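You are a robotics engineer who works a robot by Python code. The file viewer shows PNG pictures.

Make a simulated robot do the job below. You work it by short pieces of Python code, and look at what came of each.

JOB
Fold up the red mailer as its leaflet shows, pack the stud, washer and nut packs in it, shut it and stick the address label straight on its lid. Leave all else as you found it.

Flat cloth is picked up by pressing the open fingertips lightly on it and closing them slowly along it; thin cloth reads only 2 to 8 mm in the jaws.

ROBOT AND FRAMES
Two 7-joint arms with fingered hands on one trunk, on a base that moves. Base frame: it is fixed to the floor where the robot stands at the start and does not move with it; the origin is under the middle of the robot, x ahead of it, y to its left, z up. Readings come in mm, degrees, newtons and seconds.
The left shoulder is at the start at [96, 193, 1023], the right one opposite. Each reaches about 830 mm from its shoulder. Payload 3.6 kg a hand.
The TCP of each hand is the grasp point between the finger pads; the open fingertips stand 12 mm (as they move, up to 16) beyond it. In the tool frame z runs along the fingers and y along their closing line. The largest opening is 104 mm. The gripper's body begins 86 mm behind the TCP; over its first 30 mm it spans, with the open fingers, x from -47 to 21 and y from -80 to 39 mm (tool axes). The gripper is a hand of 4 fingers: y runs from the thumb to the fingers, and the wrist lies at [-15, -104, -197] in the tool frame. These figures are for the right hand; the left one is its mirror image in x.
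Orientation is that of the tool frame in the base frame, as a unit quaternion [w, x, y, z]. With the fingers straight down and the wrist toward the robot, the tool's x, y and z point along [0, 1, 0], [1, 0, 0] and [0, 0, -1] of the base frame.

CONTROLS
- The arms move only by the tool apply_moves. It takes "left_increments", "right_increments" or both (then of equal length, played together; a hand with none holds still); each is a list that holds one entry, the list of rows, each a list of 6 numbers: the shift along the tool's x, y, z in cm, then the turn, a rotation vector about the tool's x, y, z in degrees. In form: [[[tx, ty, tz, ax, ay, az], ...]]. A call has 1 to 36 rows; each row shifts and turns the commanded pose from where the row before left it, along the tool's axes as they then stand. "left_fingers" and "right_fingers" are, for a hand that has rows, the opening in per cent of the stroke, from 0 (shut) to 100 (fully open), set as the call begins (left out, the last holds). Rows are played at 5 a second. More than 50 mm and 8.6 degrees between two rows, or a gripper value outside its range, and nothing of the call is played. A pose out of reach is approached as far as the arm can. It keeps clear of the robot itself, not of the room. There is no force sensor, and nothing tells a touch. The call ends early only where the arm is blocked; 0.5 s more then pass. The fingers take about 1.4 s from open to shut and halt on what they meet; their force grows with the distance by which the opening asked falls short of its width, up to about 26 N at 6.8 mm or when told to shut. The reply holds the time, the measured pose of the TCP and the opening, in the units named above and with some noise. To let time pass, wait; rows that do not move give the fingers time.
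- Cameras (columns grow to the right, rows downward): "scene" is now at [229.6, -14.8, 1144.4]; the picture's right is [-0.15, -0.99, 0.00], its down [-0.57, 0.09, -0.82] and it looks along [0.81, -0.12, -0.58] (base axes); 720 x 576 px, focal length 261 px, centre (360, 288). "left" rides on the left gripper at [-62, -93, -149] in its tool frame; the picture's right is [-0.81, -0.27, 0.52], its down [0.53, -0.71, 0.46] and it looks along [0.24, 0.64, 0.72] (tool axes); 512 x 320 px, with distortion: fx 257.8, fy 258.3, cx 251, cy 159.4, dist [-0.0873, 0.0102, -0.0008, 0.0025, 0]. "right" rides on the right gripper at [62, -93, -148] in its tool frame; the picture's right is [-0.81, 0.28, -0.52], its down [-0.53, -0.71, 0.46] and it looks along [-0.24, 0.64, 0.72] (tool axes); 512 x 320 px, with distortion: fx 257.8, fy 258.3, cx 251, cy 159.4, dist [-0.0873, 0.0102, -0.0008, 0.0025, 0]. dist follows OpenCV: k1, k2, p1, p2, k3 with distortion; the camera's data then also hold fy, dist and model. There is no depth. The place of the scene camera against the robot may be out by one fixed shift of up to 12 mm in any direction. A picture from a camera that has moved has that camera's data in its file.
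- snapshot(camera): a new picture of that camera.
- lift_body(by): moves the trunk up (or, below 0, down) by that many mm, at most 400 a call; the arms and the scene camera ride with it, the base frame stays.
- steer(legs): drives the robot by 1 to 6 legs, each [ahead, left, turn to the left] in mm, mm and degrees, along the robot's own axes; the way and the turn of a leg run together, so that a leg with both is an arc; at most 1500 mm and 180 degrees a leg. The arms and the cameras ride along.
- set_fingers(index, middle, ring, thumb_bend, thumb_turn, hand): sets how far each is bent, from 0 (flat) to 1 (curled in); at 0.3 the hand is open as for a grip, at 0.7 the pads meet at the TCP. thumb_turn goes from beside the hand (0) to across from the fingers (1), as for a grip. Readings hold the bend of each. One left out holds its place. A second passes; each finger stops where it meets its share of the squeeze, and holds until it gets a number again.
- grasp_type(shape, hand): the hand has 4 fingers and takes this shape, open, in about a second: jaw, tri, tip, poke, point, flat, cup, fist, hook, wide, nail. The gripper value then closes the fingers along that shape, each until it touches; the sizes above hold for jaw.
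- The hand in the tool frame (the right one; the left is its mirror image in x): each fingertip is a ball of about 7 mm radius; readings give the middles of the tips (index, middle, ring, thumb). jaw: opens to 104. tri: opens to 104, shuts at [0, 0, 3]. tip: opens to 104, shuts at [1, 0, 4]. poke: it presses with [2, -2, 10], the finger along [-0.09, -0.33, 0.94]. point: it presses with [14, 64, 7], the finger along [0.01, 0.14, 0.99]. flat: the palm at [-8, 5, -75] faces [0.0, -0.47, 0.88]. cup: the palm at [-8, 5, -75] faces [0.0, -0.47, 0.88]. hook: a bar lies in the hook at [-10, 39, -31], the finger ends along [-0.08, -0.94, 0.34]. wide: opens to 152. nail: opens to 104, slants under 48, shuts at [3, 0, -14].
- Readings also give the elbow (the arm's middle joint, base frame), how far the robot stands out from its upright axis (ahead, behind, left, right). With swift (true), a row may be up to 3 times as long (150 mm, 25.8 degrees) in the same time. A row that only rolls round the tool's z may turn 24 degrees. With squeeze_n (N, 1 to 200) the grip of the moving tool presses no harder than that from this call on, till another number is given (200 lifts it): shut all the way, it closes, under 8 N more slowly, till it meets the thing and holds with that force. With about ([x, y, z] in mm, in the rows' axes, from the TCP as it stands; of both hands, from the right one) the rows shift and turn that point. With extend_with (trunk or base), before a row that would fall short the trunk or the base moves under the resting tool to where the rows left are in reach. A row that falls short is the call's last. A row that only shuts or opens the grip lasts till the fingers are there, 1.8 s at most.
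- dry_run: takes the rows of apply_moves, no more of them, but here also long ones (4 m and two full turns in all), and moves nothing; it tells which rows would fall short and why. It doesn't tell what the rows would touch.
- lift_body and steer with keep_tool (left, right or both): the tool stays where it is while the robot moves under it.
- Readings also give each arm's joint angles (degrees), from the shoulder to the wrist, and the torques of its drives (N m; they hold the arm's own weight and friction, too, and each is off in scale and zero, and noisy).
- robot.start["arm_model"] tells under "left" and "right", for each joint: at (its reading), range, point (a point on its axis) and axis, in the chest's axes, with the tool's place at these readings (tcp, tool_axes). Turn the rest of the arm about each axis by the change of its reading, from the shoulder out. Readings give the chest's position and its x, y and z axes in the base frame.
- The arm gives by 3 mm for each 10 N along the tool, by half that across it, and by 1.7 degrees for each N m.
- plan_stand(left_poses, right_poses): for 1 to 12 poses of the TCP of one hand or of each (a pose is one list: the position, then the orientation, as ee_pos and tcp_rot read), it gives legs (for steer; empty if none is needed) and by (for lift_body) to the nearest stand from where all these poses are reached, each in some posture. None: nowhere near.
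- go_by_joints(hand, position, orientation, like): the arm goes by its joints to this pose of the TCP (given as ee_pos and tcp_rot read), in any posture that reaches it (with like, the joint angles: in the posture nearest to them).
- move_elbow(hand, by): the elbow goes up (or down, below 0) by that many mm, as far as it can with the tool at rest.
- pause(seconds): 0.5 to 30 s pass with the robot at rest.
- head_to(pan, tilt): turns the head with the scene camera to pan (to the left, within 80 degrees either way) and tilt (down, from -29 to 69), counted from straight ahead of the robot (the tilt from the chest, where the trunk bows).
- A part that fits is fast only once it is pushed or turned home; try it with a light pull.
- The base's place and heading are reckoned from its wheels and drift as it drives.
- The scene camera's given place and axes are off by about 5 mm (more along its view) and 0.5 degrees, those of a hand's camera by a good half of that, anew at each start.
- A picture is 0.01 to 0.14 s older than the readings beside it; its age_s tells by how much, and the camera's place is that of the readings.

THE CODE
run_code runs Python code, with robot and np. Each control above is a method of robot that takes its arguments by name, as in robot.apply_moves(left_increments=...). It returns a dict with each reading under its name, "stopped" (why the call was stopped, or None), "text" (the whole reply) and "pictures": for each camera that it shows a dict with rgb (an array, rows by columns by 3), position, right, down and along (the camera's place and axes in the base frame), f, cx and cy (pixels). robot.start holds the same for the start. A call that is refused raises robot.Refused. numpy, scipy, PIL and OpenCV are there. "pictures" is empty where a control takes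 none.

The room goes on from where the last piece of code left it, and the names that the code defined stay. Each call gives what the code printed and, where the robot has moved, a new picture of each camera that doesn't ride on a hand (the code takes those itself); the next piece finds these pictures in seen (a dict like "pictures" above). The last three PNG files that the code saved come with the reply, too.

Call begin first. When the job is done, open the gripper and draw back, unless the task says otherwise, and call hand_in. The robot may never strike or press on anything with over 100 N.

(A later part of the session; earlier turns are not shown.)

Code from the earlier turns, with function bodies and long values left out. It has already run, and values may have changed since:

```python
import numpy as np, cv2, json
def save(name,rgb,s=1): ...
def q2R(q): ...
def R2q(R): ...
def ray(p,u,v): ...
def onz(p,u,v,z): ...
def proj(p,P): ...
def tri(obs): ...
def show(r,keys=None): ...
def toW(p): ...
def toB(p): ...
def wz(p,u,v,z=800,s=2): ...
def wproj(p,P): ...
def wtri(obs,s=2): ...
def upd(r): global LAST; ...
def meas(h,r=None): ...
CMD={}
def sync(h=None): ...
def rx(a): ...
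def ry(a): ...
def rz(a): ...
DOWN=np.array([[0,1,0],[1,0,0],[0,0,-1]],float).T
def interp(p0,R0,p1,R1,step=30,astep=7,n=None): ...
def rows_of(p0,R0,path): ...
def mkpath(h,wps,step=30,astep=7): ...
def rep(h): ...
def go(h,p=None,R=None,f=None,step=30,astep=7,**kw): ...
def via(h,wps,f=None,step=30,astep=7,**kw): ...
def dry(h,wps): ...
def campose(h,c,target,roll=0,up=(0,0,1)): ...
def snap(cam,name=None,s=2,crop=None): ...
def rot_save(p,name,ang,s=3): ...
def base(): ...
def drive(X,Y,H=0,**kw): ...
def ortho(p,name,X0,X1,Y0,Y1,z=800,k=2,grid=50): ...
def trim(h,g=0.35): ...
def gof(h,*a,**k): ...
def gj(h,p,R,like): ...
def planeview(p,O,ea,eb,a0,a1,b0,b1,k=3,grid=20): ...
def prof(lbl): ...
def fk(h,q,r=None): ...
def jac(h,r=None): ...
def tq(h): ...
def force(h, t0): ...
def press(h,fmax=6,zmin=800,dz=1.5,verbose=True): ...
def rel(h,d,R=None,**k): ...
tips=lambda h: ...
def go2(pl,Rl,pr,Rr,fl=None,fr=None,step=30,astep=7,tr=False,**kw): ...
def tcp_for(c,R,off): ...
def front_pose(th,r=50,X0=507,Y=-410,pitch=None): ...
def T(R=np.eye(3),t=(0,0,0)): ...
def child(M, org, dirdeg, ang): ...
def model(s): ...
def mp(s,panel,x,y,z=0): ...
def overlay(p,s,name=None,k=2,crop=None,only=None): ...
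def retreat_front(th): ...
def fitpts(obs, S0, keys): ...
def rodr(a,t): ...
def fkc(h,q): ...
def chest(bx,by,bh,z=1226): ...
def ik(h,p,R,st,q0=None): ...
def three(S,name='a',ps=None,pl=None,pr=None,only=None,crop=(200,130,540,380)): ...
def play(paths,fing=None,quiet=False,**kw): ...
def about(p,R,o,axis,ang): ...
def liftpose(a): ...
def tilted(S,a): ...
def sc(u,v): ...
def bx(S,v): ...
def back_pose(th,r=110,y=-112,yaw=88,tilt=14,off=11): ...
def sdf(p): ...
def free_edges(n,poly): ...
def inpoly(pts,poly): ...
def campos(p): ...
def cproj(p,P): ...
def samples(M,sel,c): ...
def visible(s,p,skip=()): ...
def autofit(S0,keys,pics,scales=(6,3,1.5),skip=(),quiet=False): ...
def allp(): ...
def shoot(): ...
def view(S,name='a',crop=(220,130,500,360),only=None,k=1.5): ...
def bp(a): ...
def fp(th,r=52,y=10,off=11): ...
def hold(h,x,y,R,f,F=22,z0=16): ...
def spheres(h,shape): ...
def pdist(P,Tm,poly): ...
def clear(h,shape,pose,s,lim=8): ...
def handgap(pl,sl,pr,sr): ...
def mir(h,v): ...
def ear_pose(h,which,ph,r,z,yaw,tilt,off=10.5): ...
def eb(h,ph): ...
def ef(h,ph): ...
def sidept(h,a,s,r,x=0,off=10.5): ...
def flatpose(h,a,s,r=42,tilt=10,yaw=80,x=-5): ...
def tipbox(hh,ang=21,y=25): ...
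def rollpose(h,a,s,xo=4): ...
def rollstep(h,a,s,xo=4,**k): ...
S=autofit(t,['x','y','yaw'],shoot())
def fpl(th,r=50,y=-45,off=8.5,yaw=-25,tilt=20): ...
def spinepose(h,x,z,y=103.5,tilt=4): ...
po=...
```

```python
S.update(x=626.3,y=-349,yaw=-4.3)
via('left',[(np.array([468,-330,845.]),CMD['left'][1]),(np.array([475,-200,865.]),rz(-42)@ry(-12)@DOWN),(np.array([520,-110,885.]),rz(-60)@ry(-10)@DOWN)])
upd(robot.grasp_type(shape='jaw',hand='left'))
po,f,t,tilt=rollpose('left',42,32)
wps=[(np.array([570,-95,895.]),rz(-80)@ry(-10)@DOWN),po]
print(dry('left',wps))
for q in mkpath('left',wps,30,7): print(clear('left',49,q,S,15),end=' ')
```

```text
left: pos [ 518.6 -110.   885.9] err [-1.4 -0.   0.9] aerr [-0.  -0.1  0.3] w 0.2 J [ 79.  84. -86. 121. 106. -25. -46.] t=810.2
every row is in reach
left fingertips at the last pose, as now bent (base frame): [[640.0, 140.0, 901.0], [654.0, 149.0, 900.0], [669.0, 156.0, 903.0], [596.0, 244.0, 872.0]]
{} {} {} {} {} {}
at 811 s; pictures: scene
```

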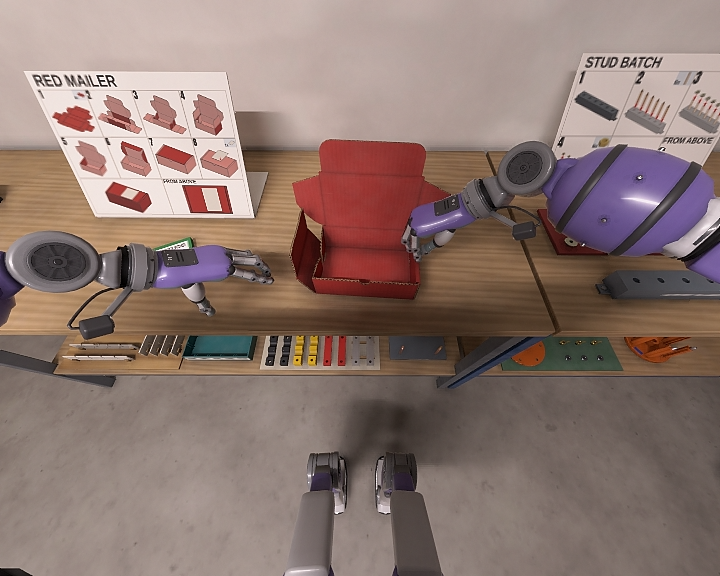

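```python
go('left',CMD['left'][0],f=49,squeeze_n=20,quiet=True); go('left',CMD['left'][0],f=49,quiet=True)
via('left',wps); trim('left')
path=[rollpose('left',a,s)[0] for a,s in [(48,32),(54,32),(60,34),(66,38),(72,43),(78,49),(84,55),(90,62)]]
via('left',path,step=8,astep=3)
shoot(); t=dict(S,L=90,L1=31,L2=31); view(t,'v')
```

```text
left: pos [ 636.5 -134.2  890.6] err [-2.  -1.   2.3] aerr [-0.3 -0.3  0.1] w 50.3 J [ 90.  52. -82.  71. 134. -69. -93.] t=814.9
left: pos [ 628.  -246.8  899.7] err [-2.  -0.  -0.6] aerr [ 0.2 -0.2  0.1] w 50.3 J [ 91.  46. -84.  84. 128. -56. -78.] t=819.4
at 819 s; pictures: scene, v.png
```

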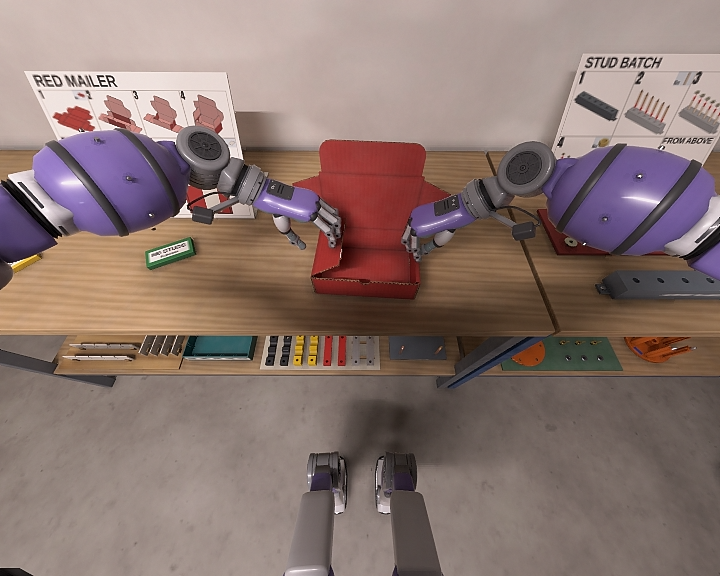

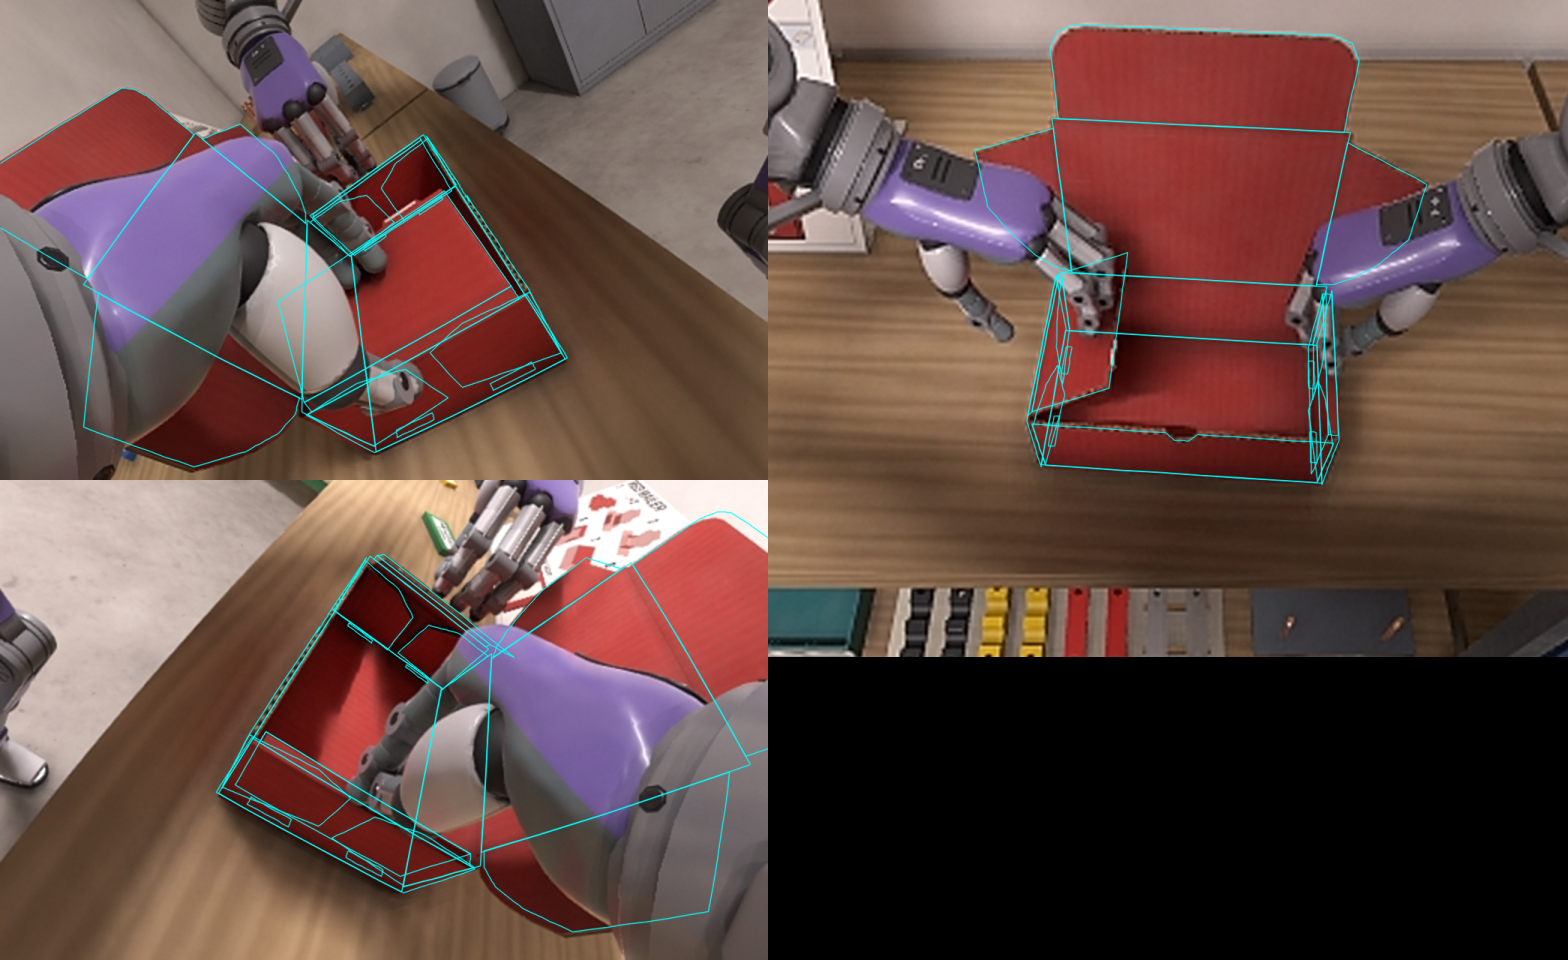

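```python
via('left',[rollpose('left',90,s)[0] for s in (70,78,86,92,98)],step=6,astep=3)
for s in (112,124,136): t=rollstep('left',90,s)
rep('left'); shoot(); view(t,'v')
```

```text
left: pos [ 628.2 -258.4  869.3] err [-0.7  2.5  0.3] aerr [-0.3  0.1  0.1] w 50.9 J [ 84.  43. -80.  78. 132. -56. -86.] t=821.6
left: pos [ 630.5 -257.1  852.6] err [ 1.3 -0.3  2.7] aerr [-0.2 -0.2  0.1] w 39.0 J [ 93.  41. -91.  82. 118. -51. -71.] t=824.3
at 824 s; pictures: scene, v.png
```

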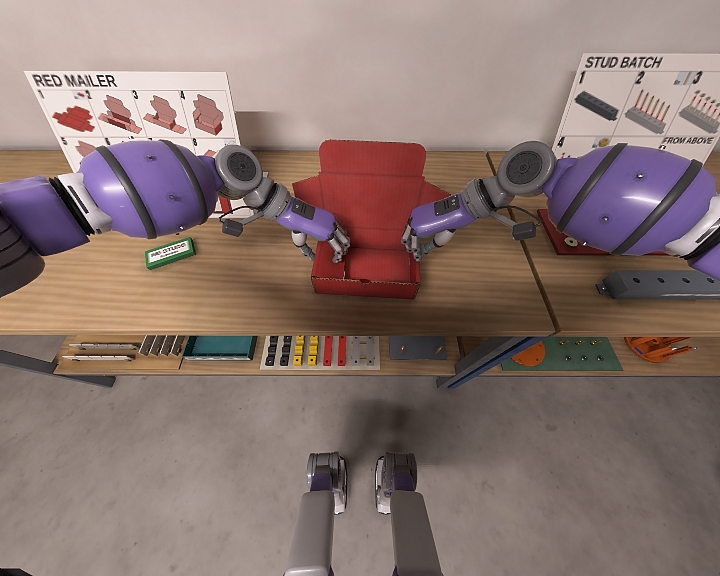

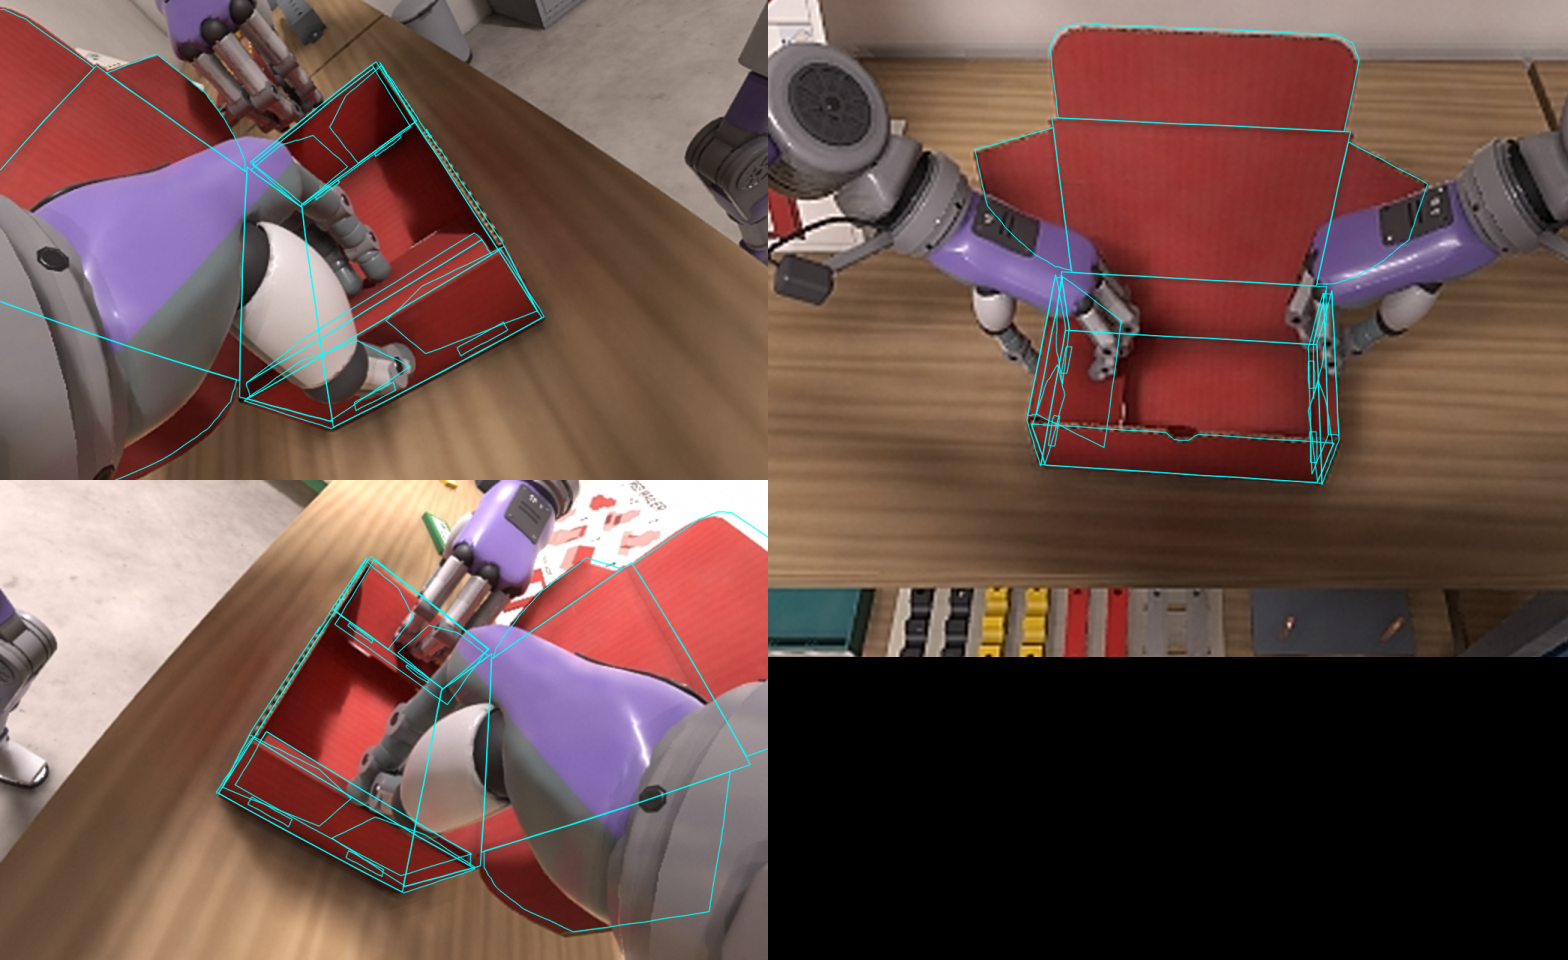

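```python
for s in (148,160,170,179): 
    t=rollstep('left',90,s); print(s,LAST['left_grip_width'])
go('left',CMD['left'][0],f=0,squeeze_n=20,quiet=True); go('left',CMD['left'][0],f=0)
print(LAST['left_fingertips'])
shoot(); view(None,'v')
```

```text
148 33.2
160 30.0
170 24.4
179 19.4
left: pos [ 628.1 -245.8  842.3] err [-2.  -0.4  3.6] aerr [-0.5 -0.2 -0.1] w 19.4 J [ 97.  39. -96.  84. 109. -52. -61.] t=828.2
[[-5.7, 14.4, 2.1], [10.7, 15.8, 2.7], [27.0, 15.4, -1.4], [-0.8, -13.4, 1.7]]
at 828 s; pictures: scene, v.png
```

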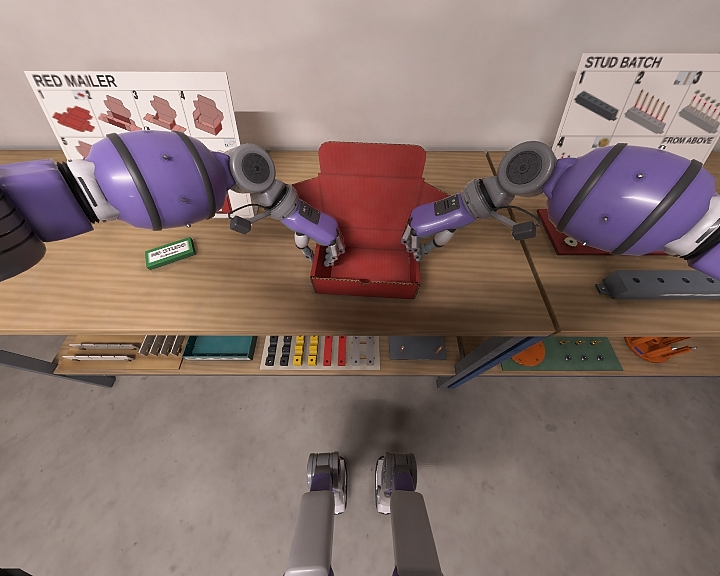

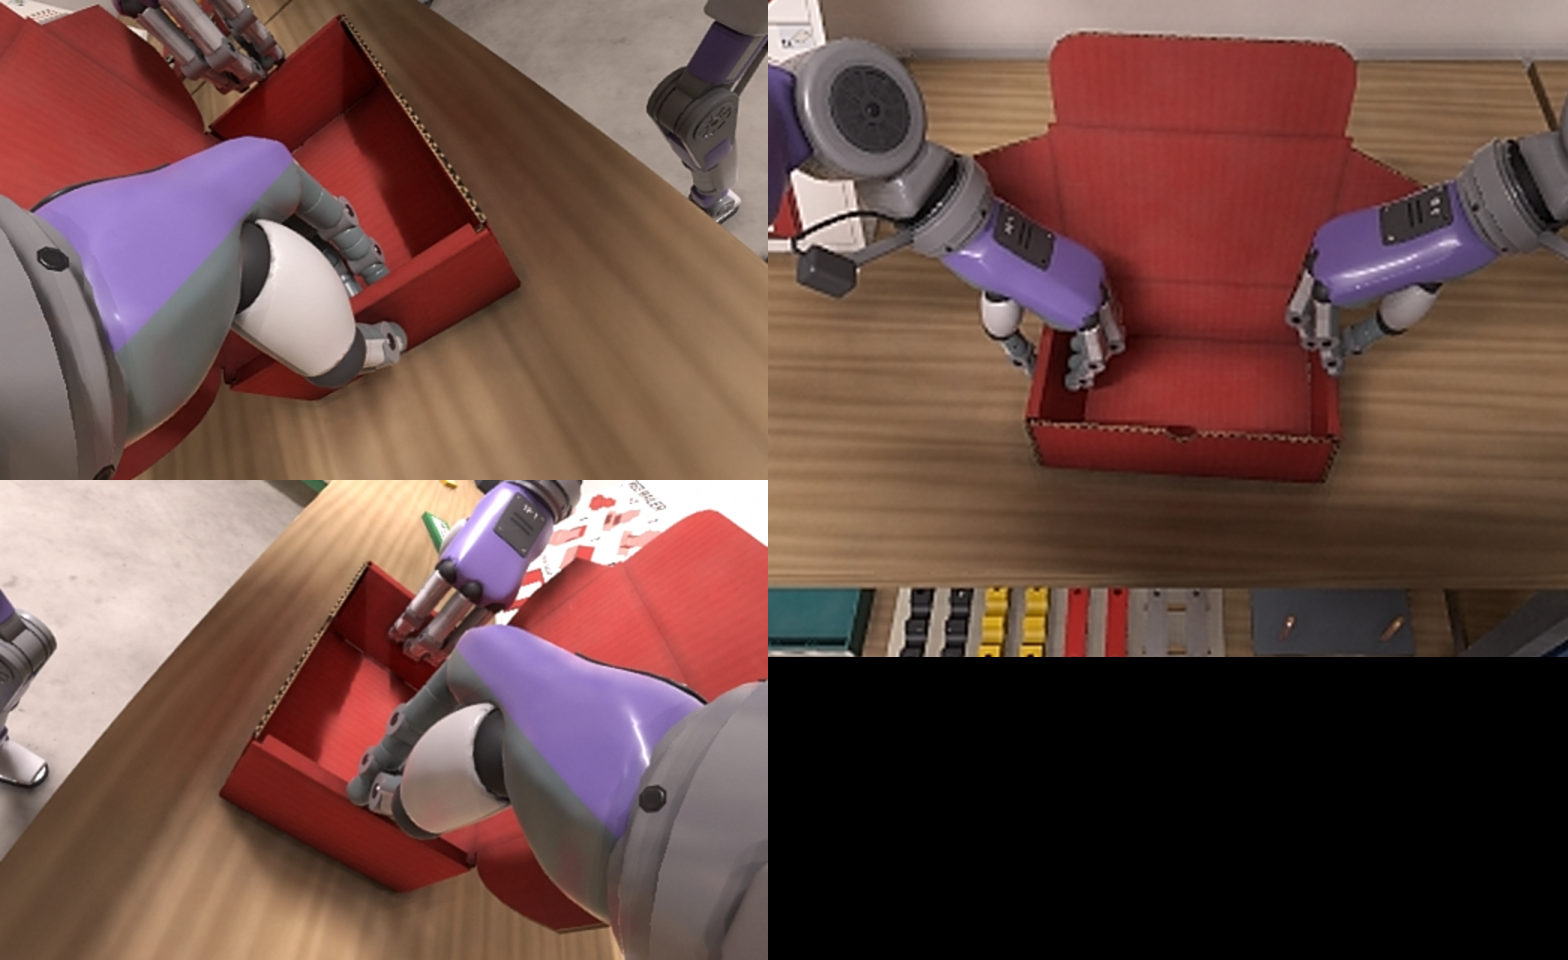

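```python
for i in range(4):
    rel('left',[0,0,1.5],f=0,squeeze_n=26,quiet=True); print(meas('left')[0],LAST['left_grip_width'],LAST['left_fingertips'])
    if LAST['left_grip_width']<12: break
shoot(); view(None,'v'); snap('right','r',s=3)
```

```text
[ 629.6 -247.   842. ] 18.1 [[-5.7, 14.4, 2.1], [10.7, 15.8, 2.7], [27.0, 15.4, -1.4], [0.7, -12.9, 2.4]]
[ 629.5 -246.9  842.1] 17.0 [[-5.7, 14.4, 2.1], [10.7, 15.8, 2.7], [27.4, 14.1, -0.6], [0.7, -12.9, 2.4]]
[ 629.3 -246.7  842.3] 16.5 [[-5.7, 14.4, 2.1], [10.7, 15.8, 2.7], [27.4, 14.1, -0.6], [0.7, -12.9, 2.4]]
[ 628.3 -243.7  843.2] 16.0 [[-6.3, 14.4, 2.5], [9.2, 14.1, 3.6], [27.4, 14.1, -0.6], [0.3, -11.6, 2.2]]
at 832 s; pictures: scene, v.png, r.png
```

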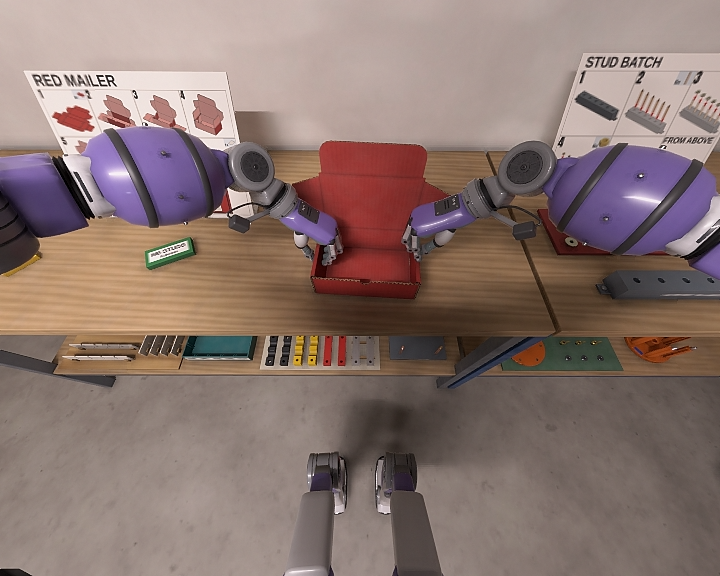

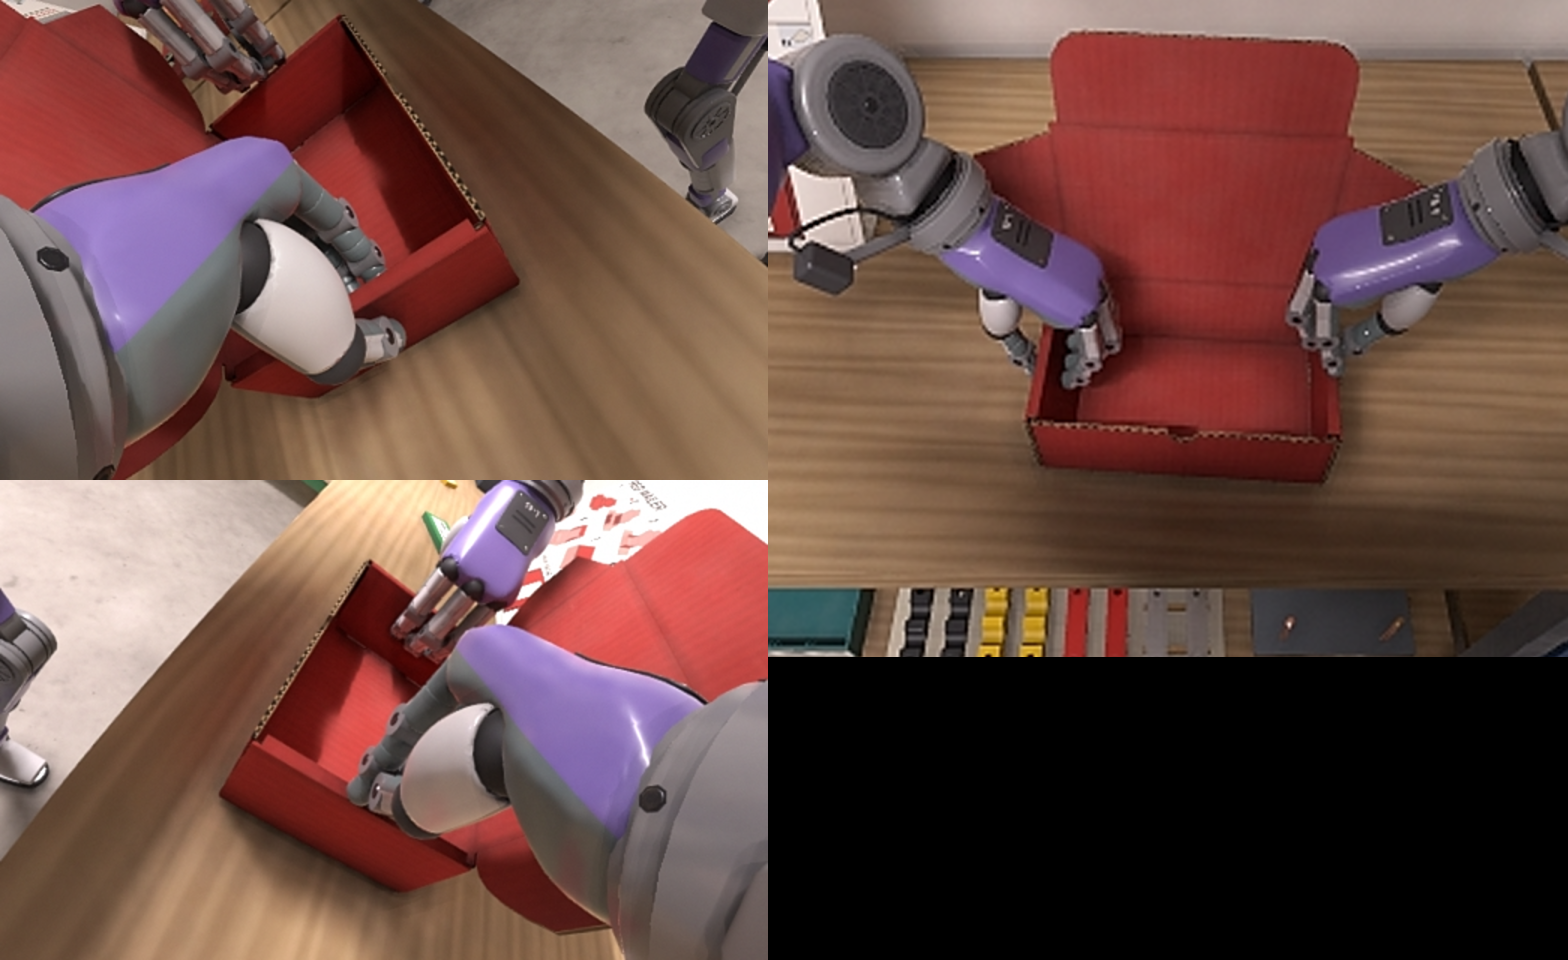

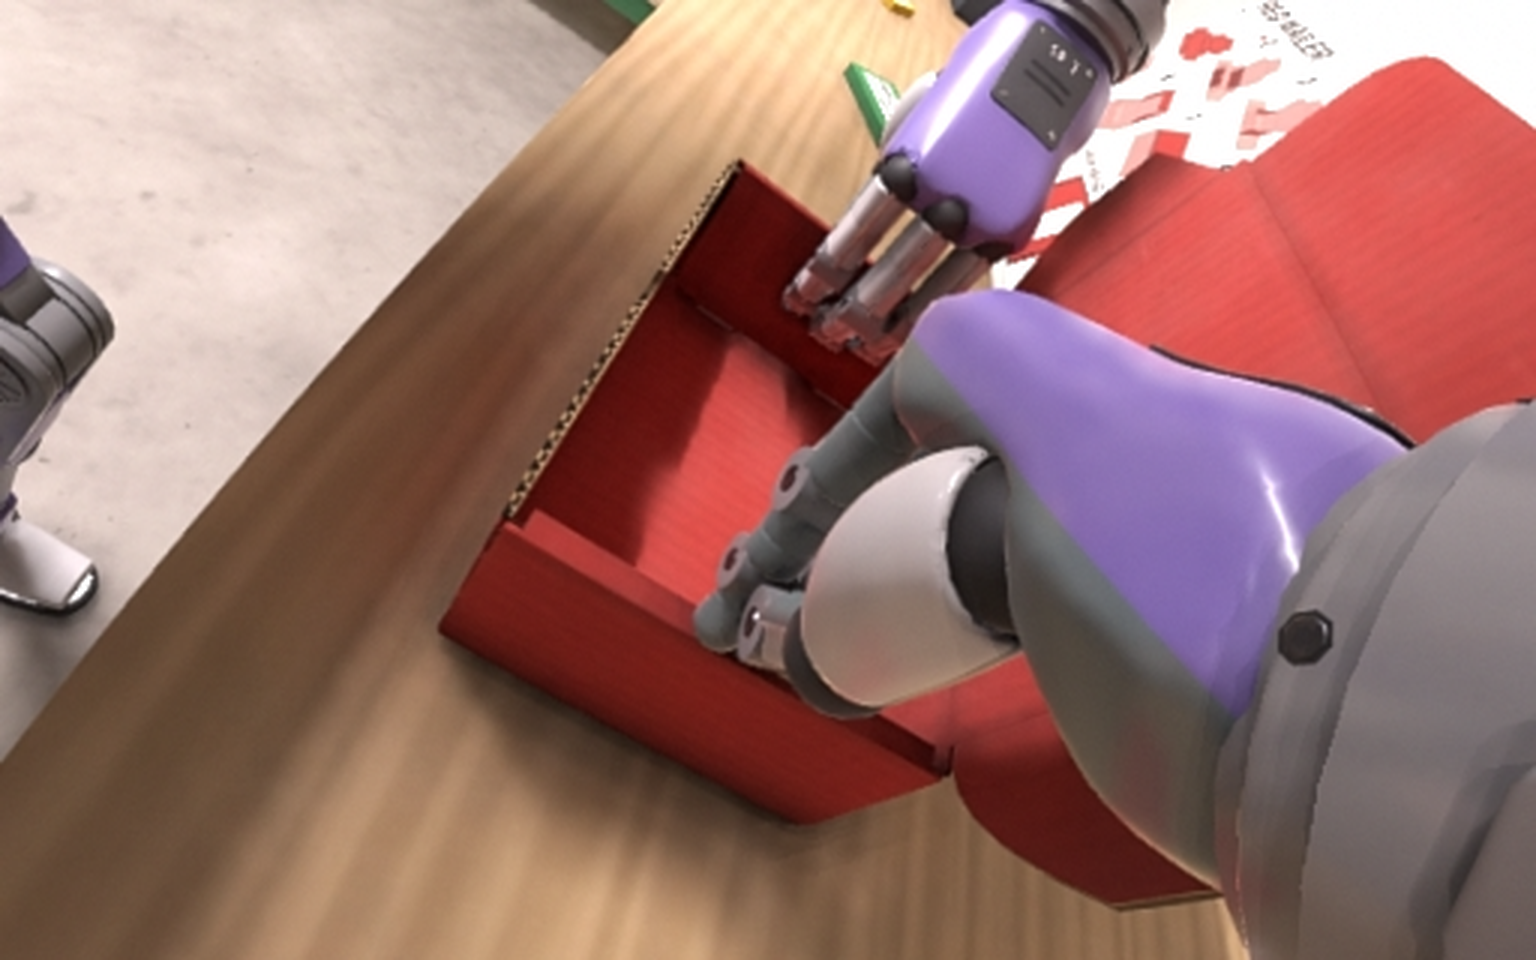

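```python
t0=tq('left')
for i in range(6):
    rel('left',[0,0.3,1.0],f=0,quiet=True); print(meas('left')[0],CMD['left'][0],LAST['left_grip_width'],force('left',t0)[:3])
    if LAST['left_grip_width']<11.5: break
shoot(); view(None,'v'); snap('right','r',s=3)
```

```text
[ 629.1 -243.4  844.7] [ 630.1 -245.   845.7] 10.6 [ 0.2 -2.8 -0.1]
at 834 s; pictures: scene, v.png, r.png
```

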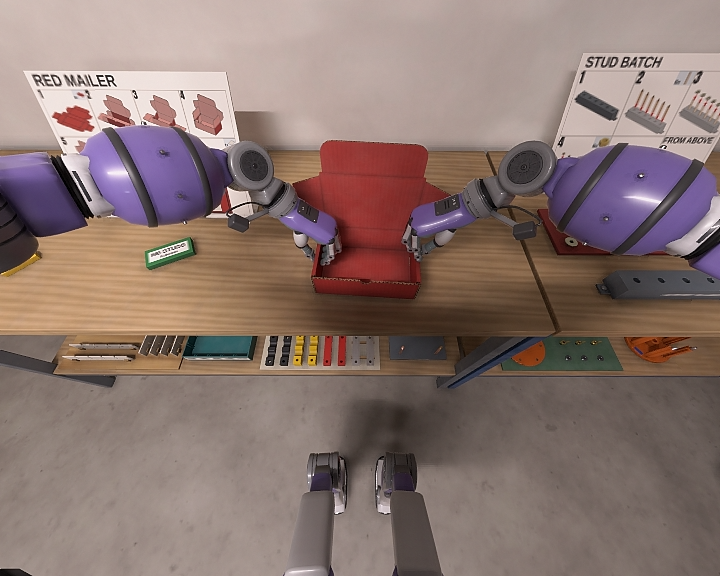

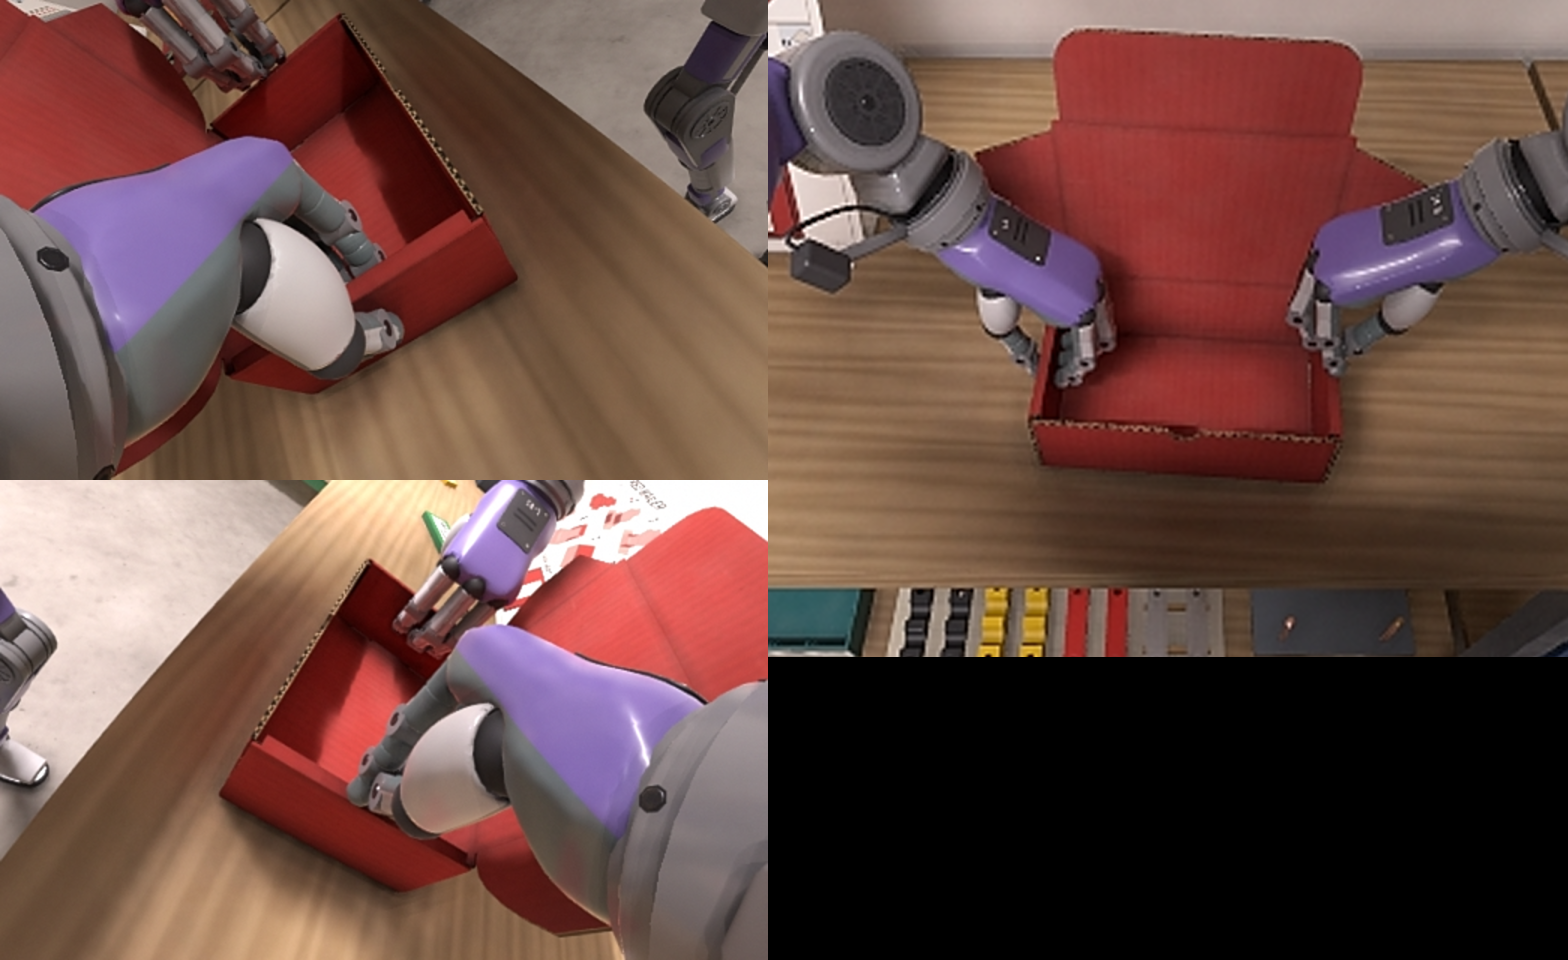

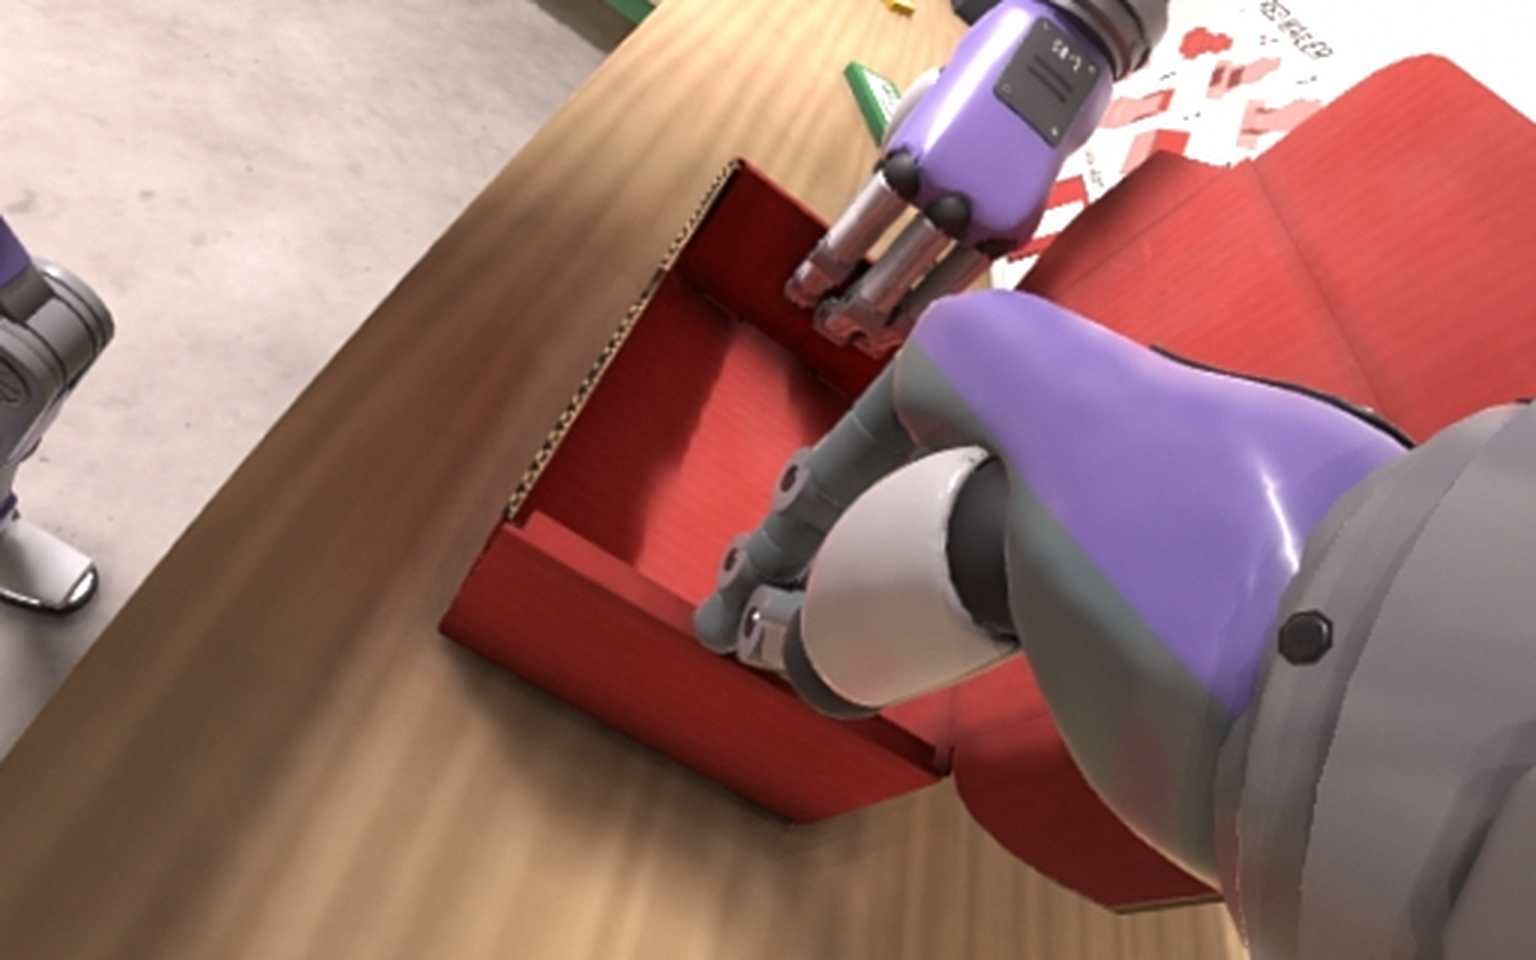

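```python
press('left',10,836,1.0); print(LAST['left_grip_width'])
rel('left',[0,0,3],quiet=True)
for f in (15,15,35,35): go('left',CMD['left'][0],f=f,quiet=True)
print(LAST['left_fingertips'])
rel('left',[0,0,60],quiet=True)
shoot(); S1=autofit(dict(S,L=90,L1=89.5,L2=89.5),['x','y','yaw','F','B','lid'],allp()); view(S1,'v'); snap('right','r',s=3)
```

```text
left press [(844.7, 844.2, -3.0), (843.7, 842.4, -3.1), (842.7, 842.0, -2.6), (841.7, 842.0, -5.1), (840.7, 841.8, -9.1), (839.7, 841.6, -11.2)] [[-7.1, 10.2, 1.9], [11.0, 10.8, 2.1], [26.6, 10.8, -1.0], [-1.3, -9.2, 1.2]]
10.6
[[-6.6, 25.1, 3.9], [11.1, 24.4, 4.0], [27.1, 26.1, -0.8], [-0.2, -25.8, 3.1]]
{'x': 627.9, 'y': -349.9, 'yaw': -3.5, 'F': 92.7, 'B': 85.9, 'lid': 1.8} inliers 353 / 933
at 841 s; pictures: scene, v.png, r.png
```

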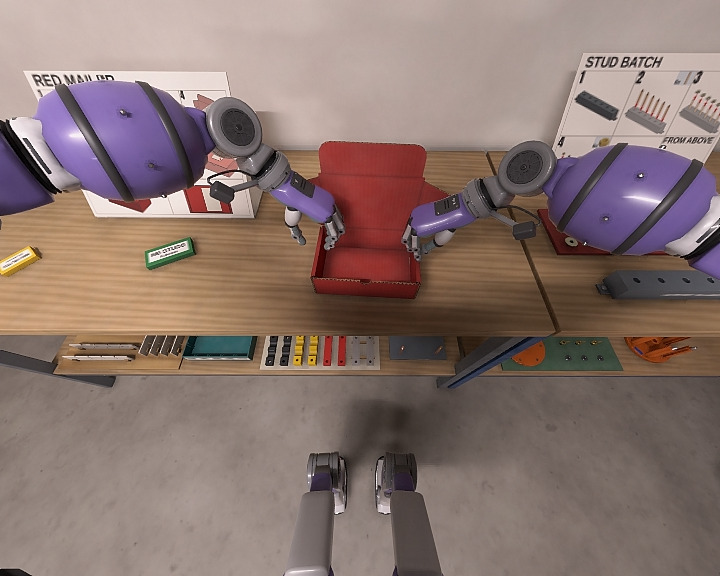

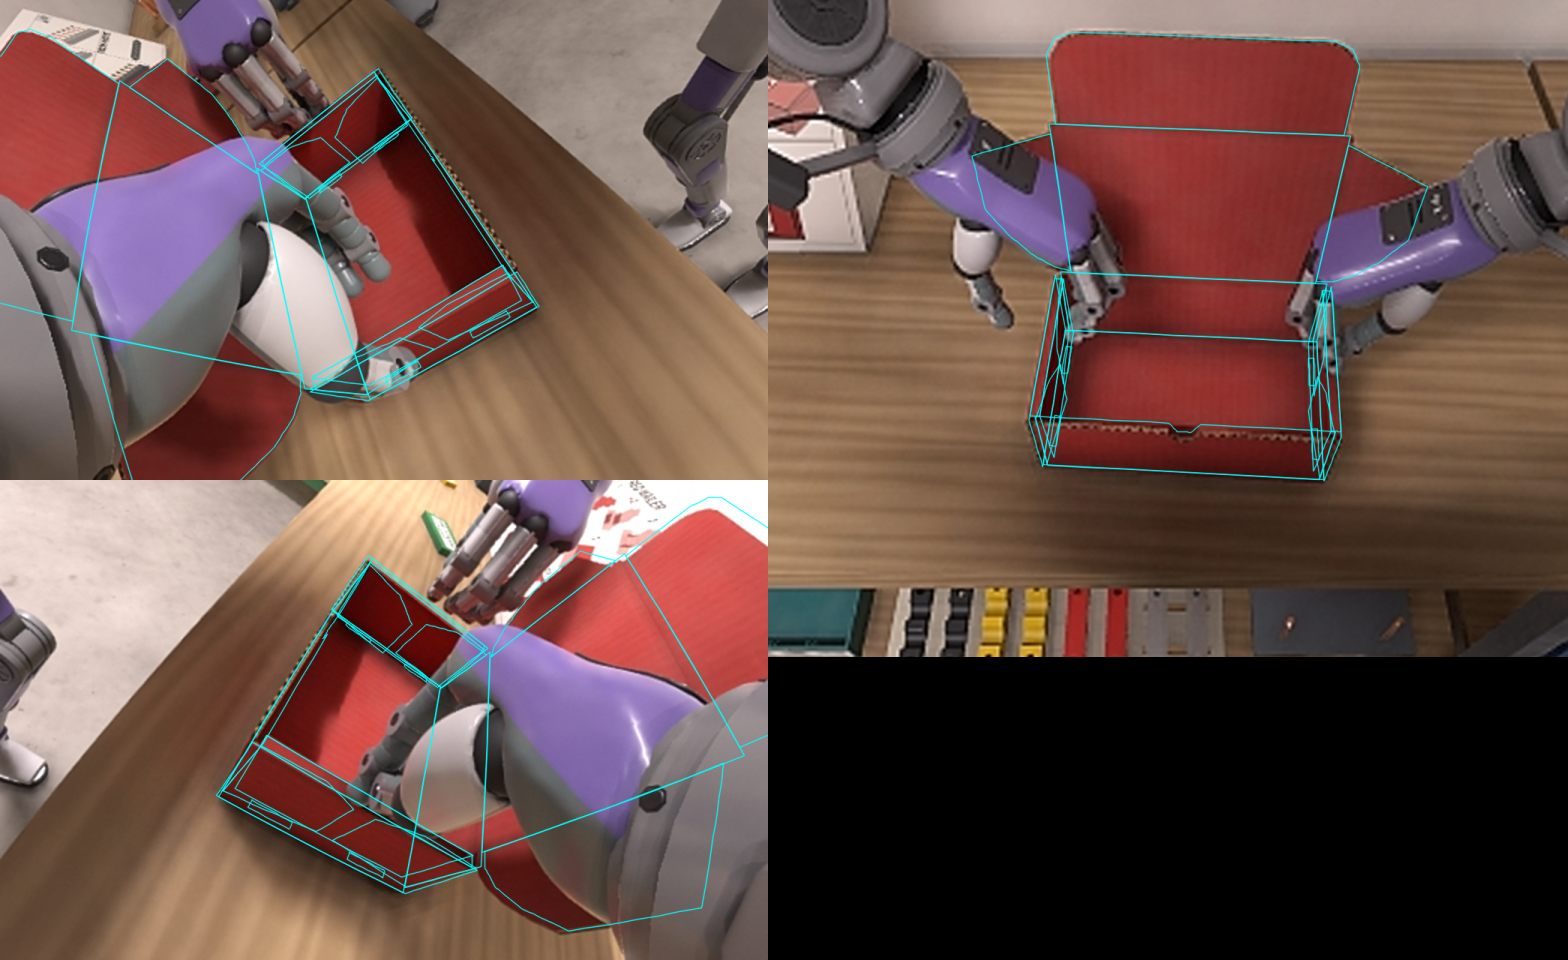

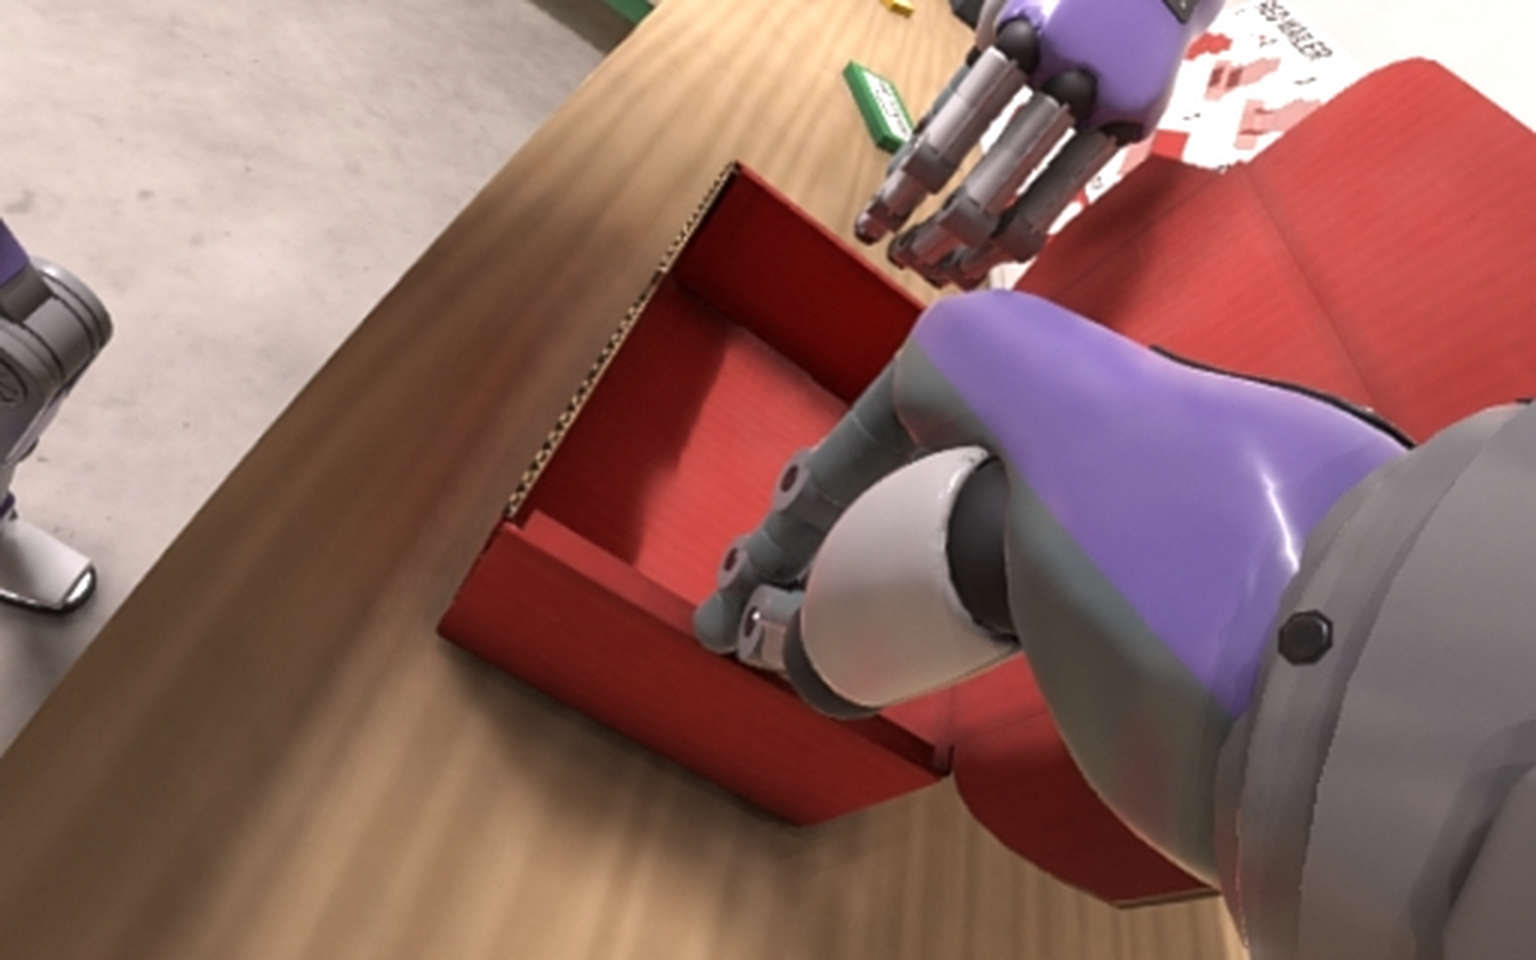

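```python
S.update(x=626.5,y=-349.5,yaw=-3.7,F=88,B=87,lid=0,L=90,L1=89.5,L2=89.5)
go('left',CMD['left'][0],f=0,squeeze_n=26,quiet=True)
po=spinepose('left',-5,84,y=99)
gof('left',*po)
print(np.round([rz(-S['yaw'])@(t-bx(S,[0,0,0])) for t in tips('left')],1))
press('left',17,866,1.0)
print(np.round([rz(-S['yaw'])@(t-bx(S,[0,0,0])) for t in tips('left')],1))
shoot(); view(None,'v'); snap('left','l',s=3)
```

```text
left: pos [ 624.6 -242.3  887.1] err [-1.3  0.7 -2.9] aerr [ 0.2 -0.2  0. ] w 0.0 J [ 99.  44. -93.  88. 117. -53. -65.] t=844.3
[[-13.6 103.   82.9]
 [  3.3 105.7  84.6]
 [ 19.2 102.5  87.2]
 [ -7.  106.4  85.4]]
left press [(888.0, 887.1, -0.9), (887.0, 887.3, -0.0), (886.0, 885.8, -0.2), (885.0, 884.2, -0.1), (884.0, 883.8, 0.0), (883.0, 882.6, 1.2), (882.0, 882.6, 0.7), (881.0, 882.1, -0.1), (880.0, 880.7, 1.2), (879.0, 878.7, 0.8), (878.0, 878.4, -1.8), (877.0, 878.4, -3.4), (876.0, 878.2, -5.4), (875.0, 878.0, -6.0), (874.0, 879.1, -9.2), (873.0, 879.0, -11.6), (872.0, 879.0, -13.7), (871.0, 878.9, -15.8), (870.0, 878.8, -17.4)] [[-5.6, 3.2, 3.8], [10.7, 1.8, 2.3], [27.2, 4.0, -0.4], [1.0, 0.0, 1.1]]
[[-13.6 103.   63.9]
 [  2.7 104.5  65.3]
 [ 19.2 102.5  68.2]
 [ -7.  106.4  66.4]]
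at 853 s; pictures: scene, v.png, l.png
```

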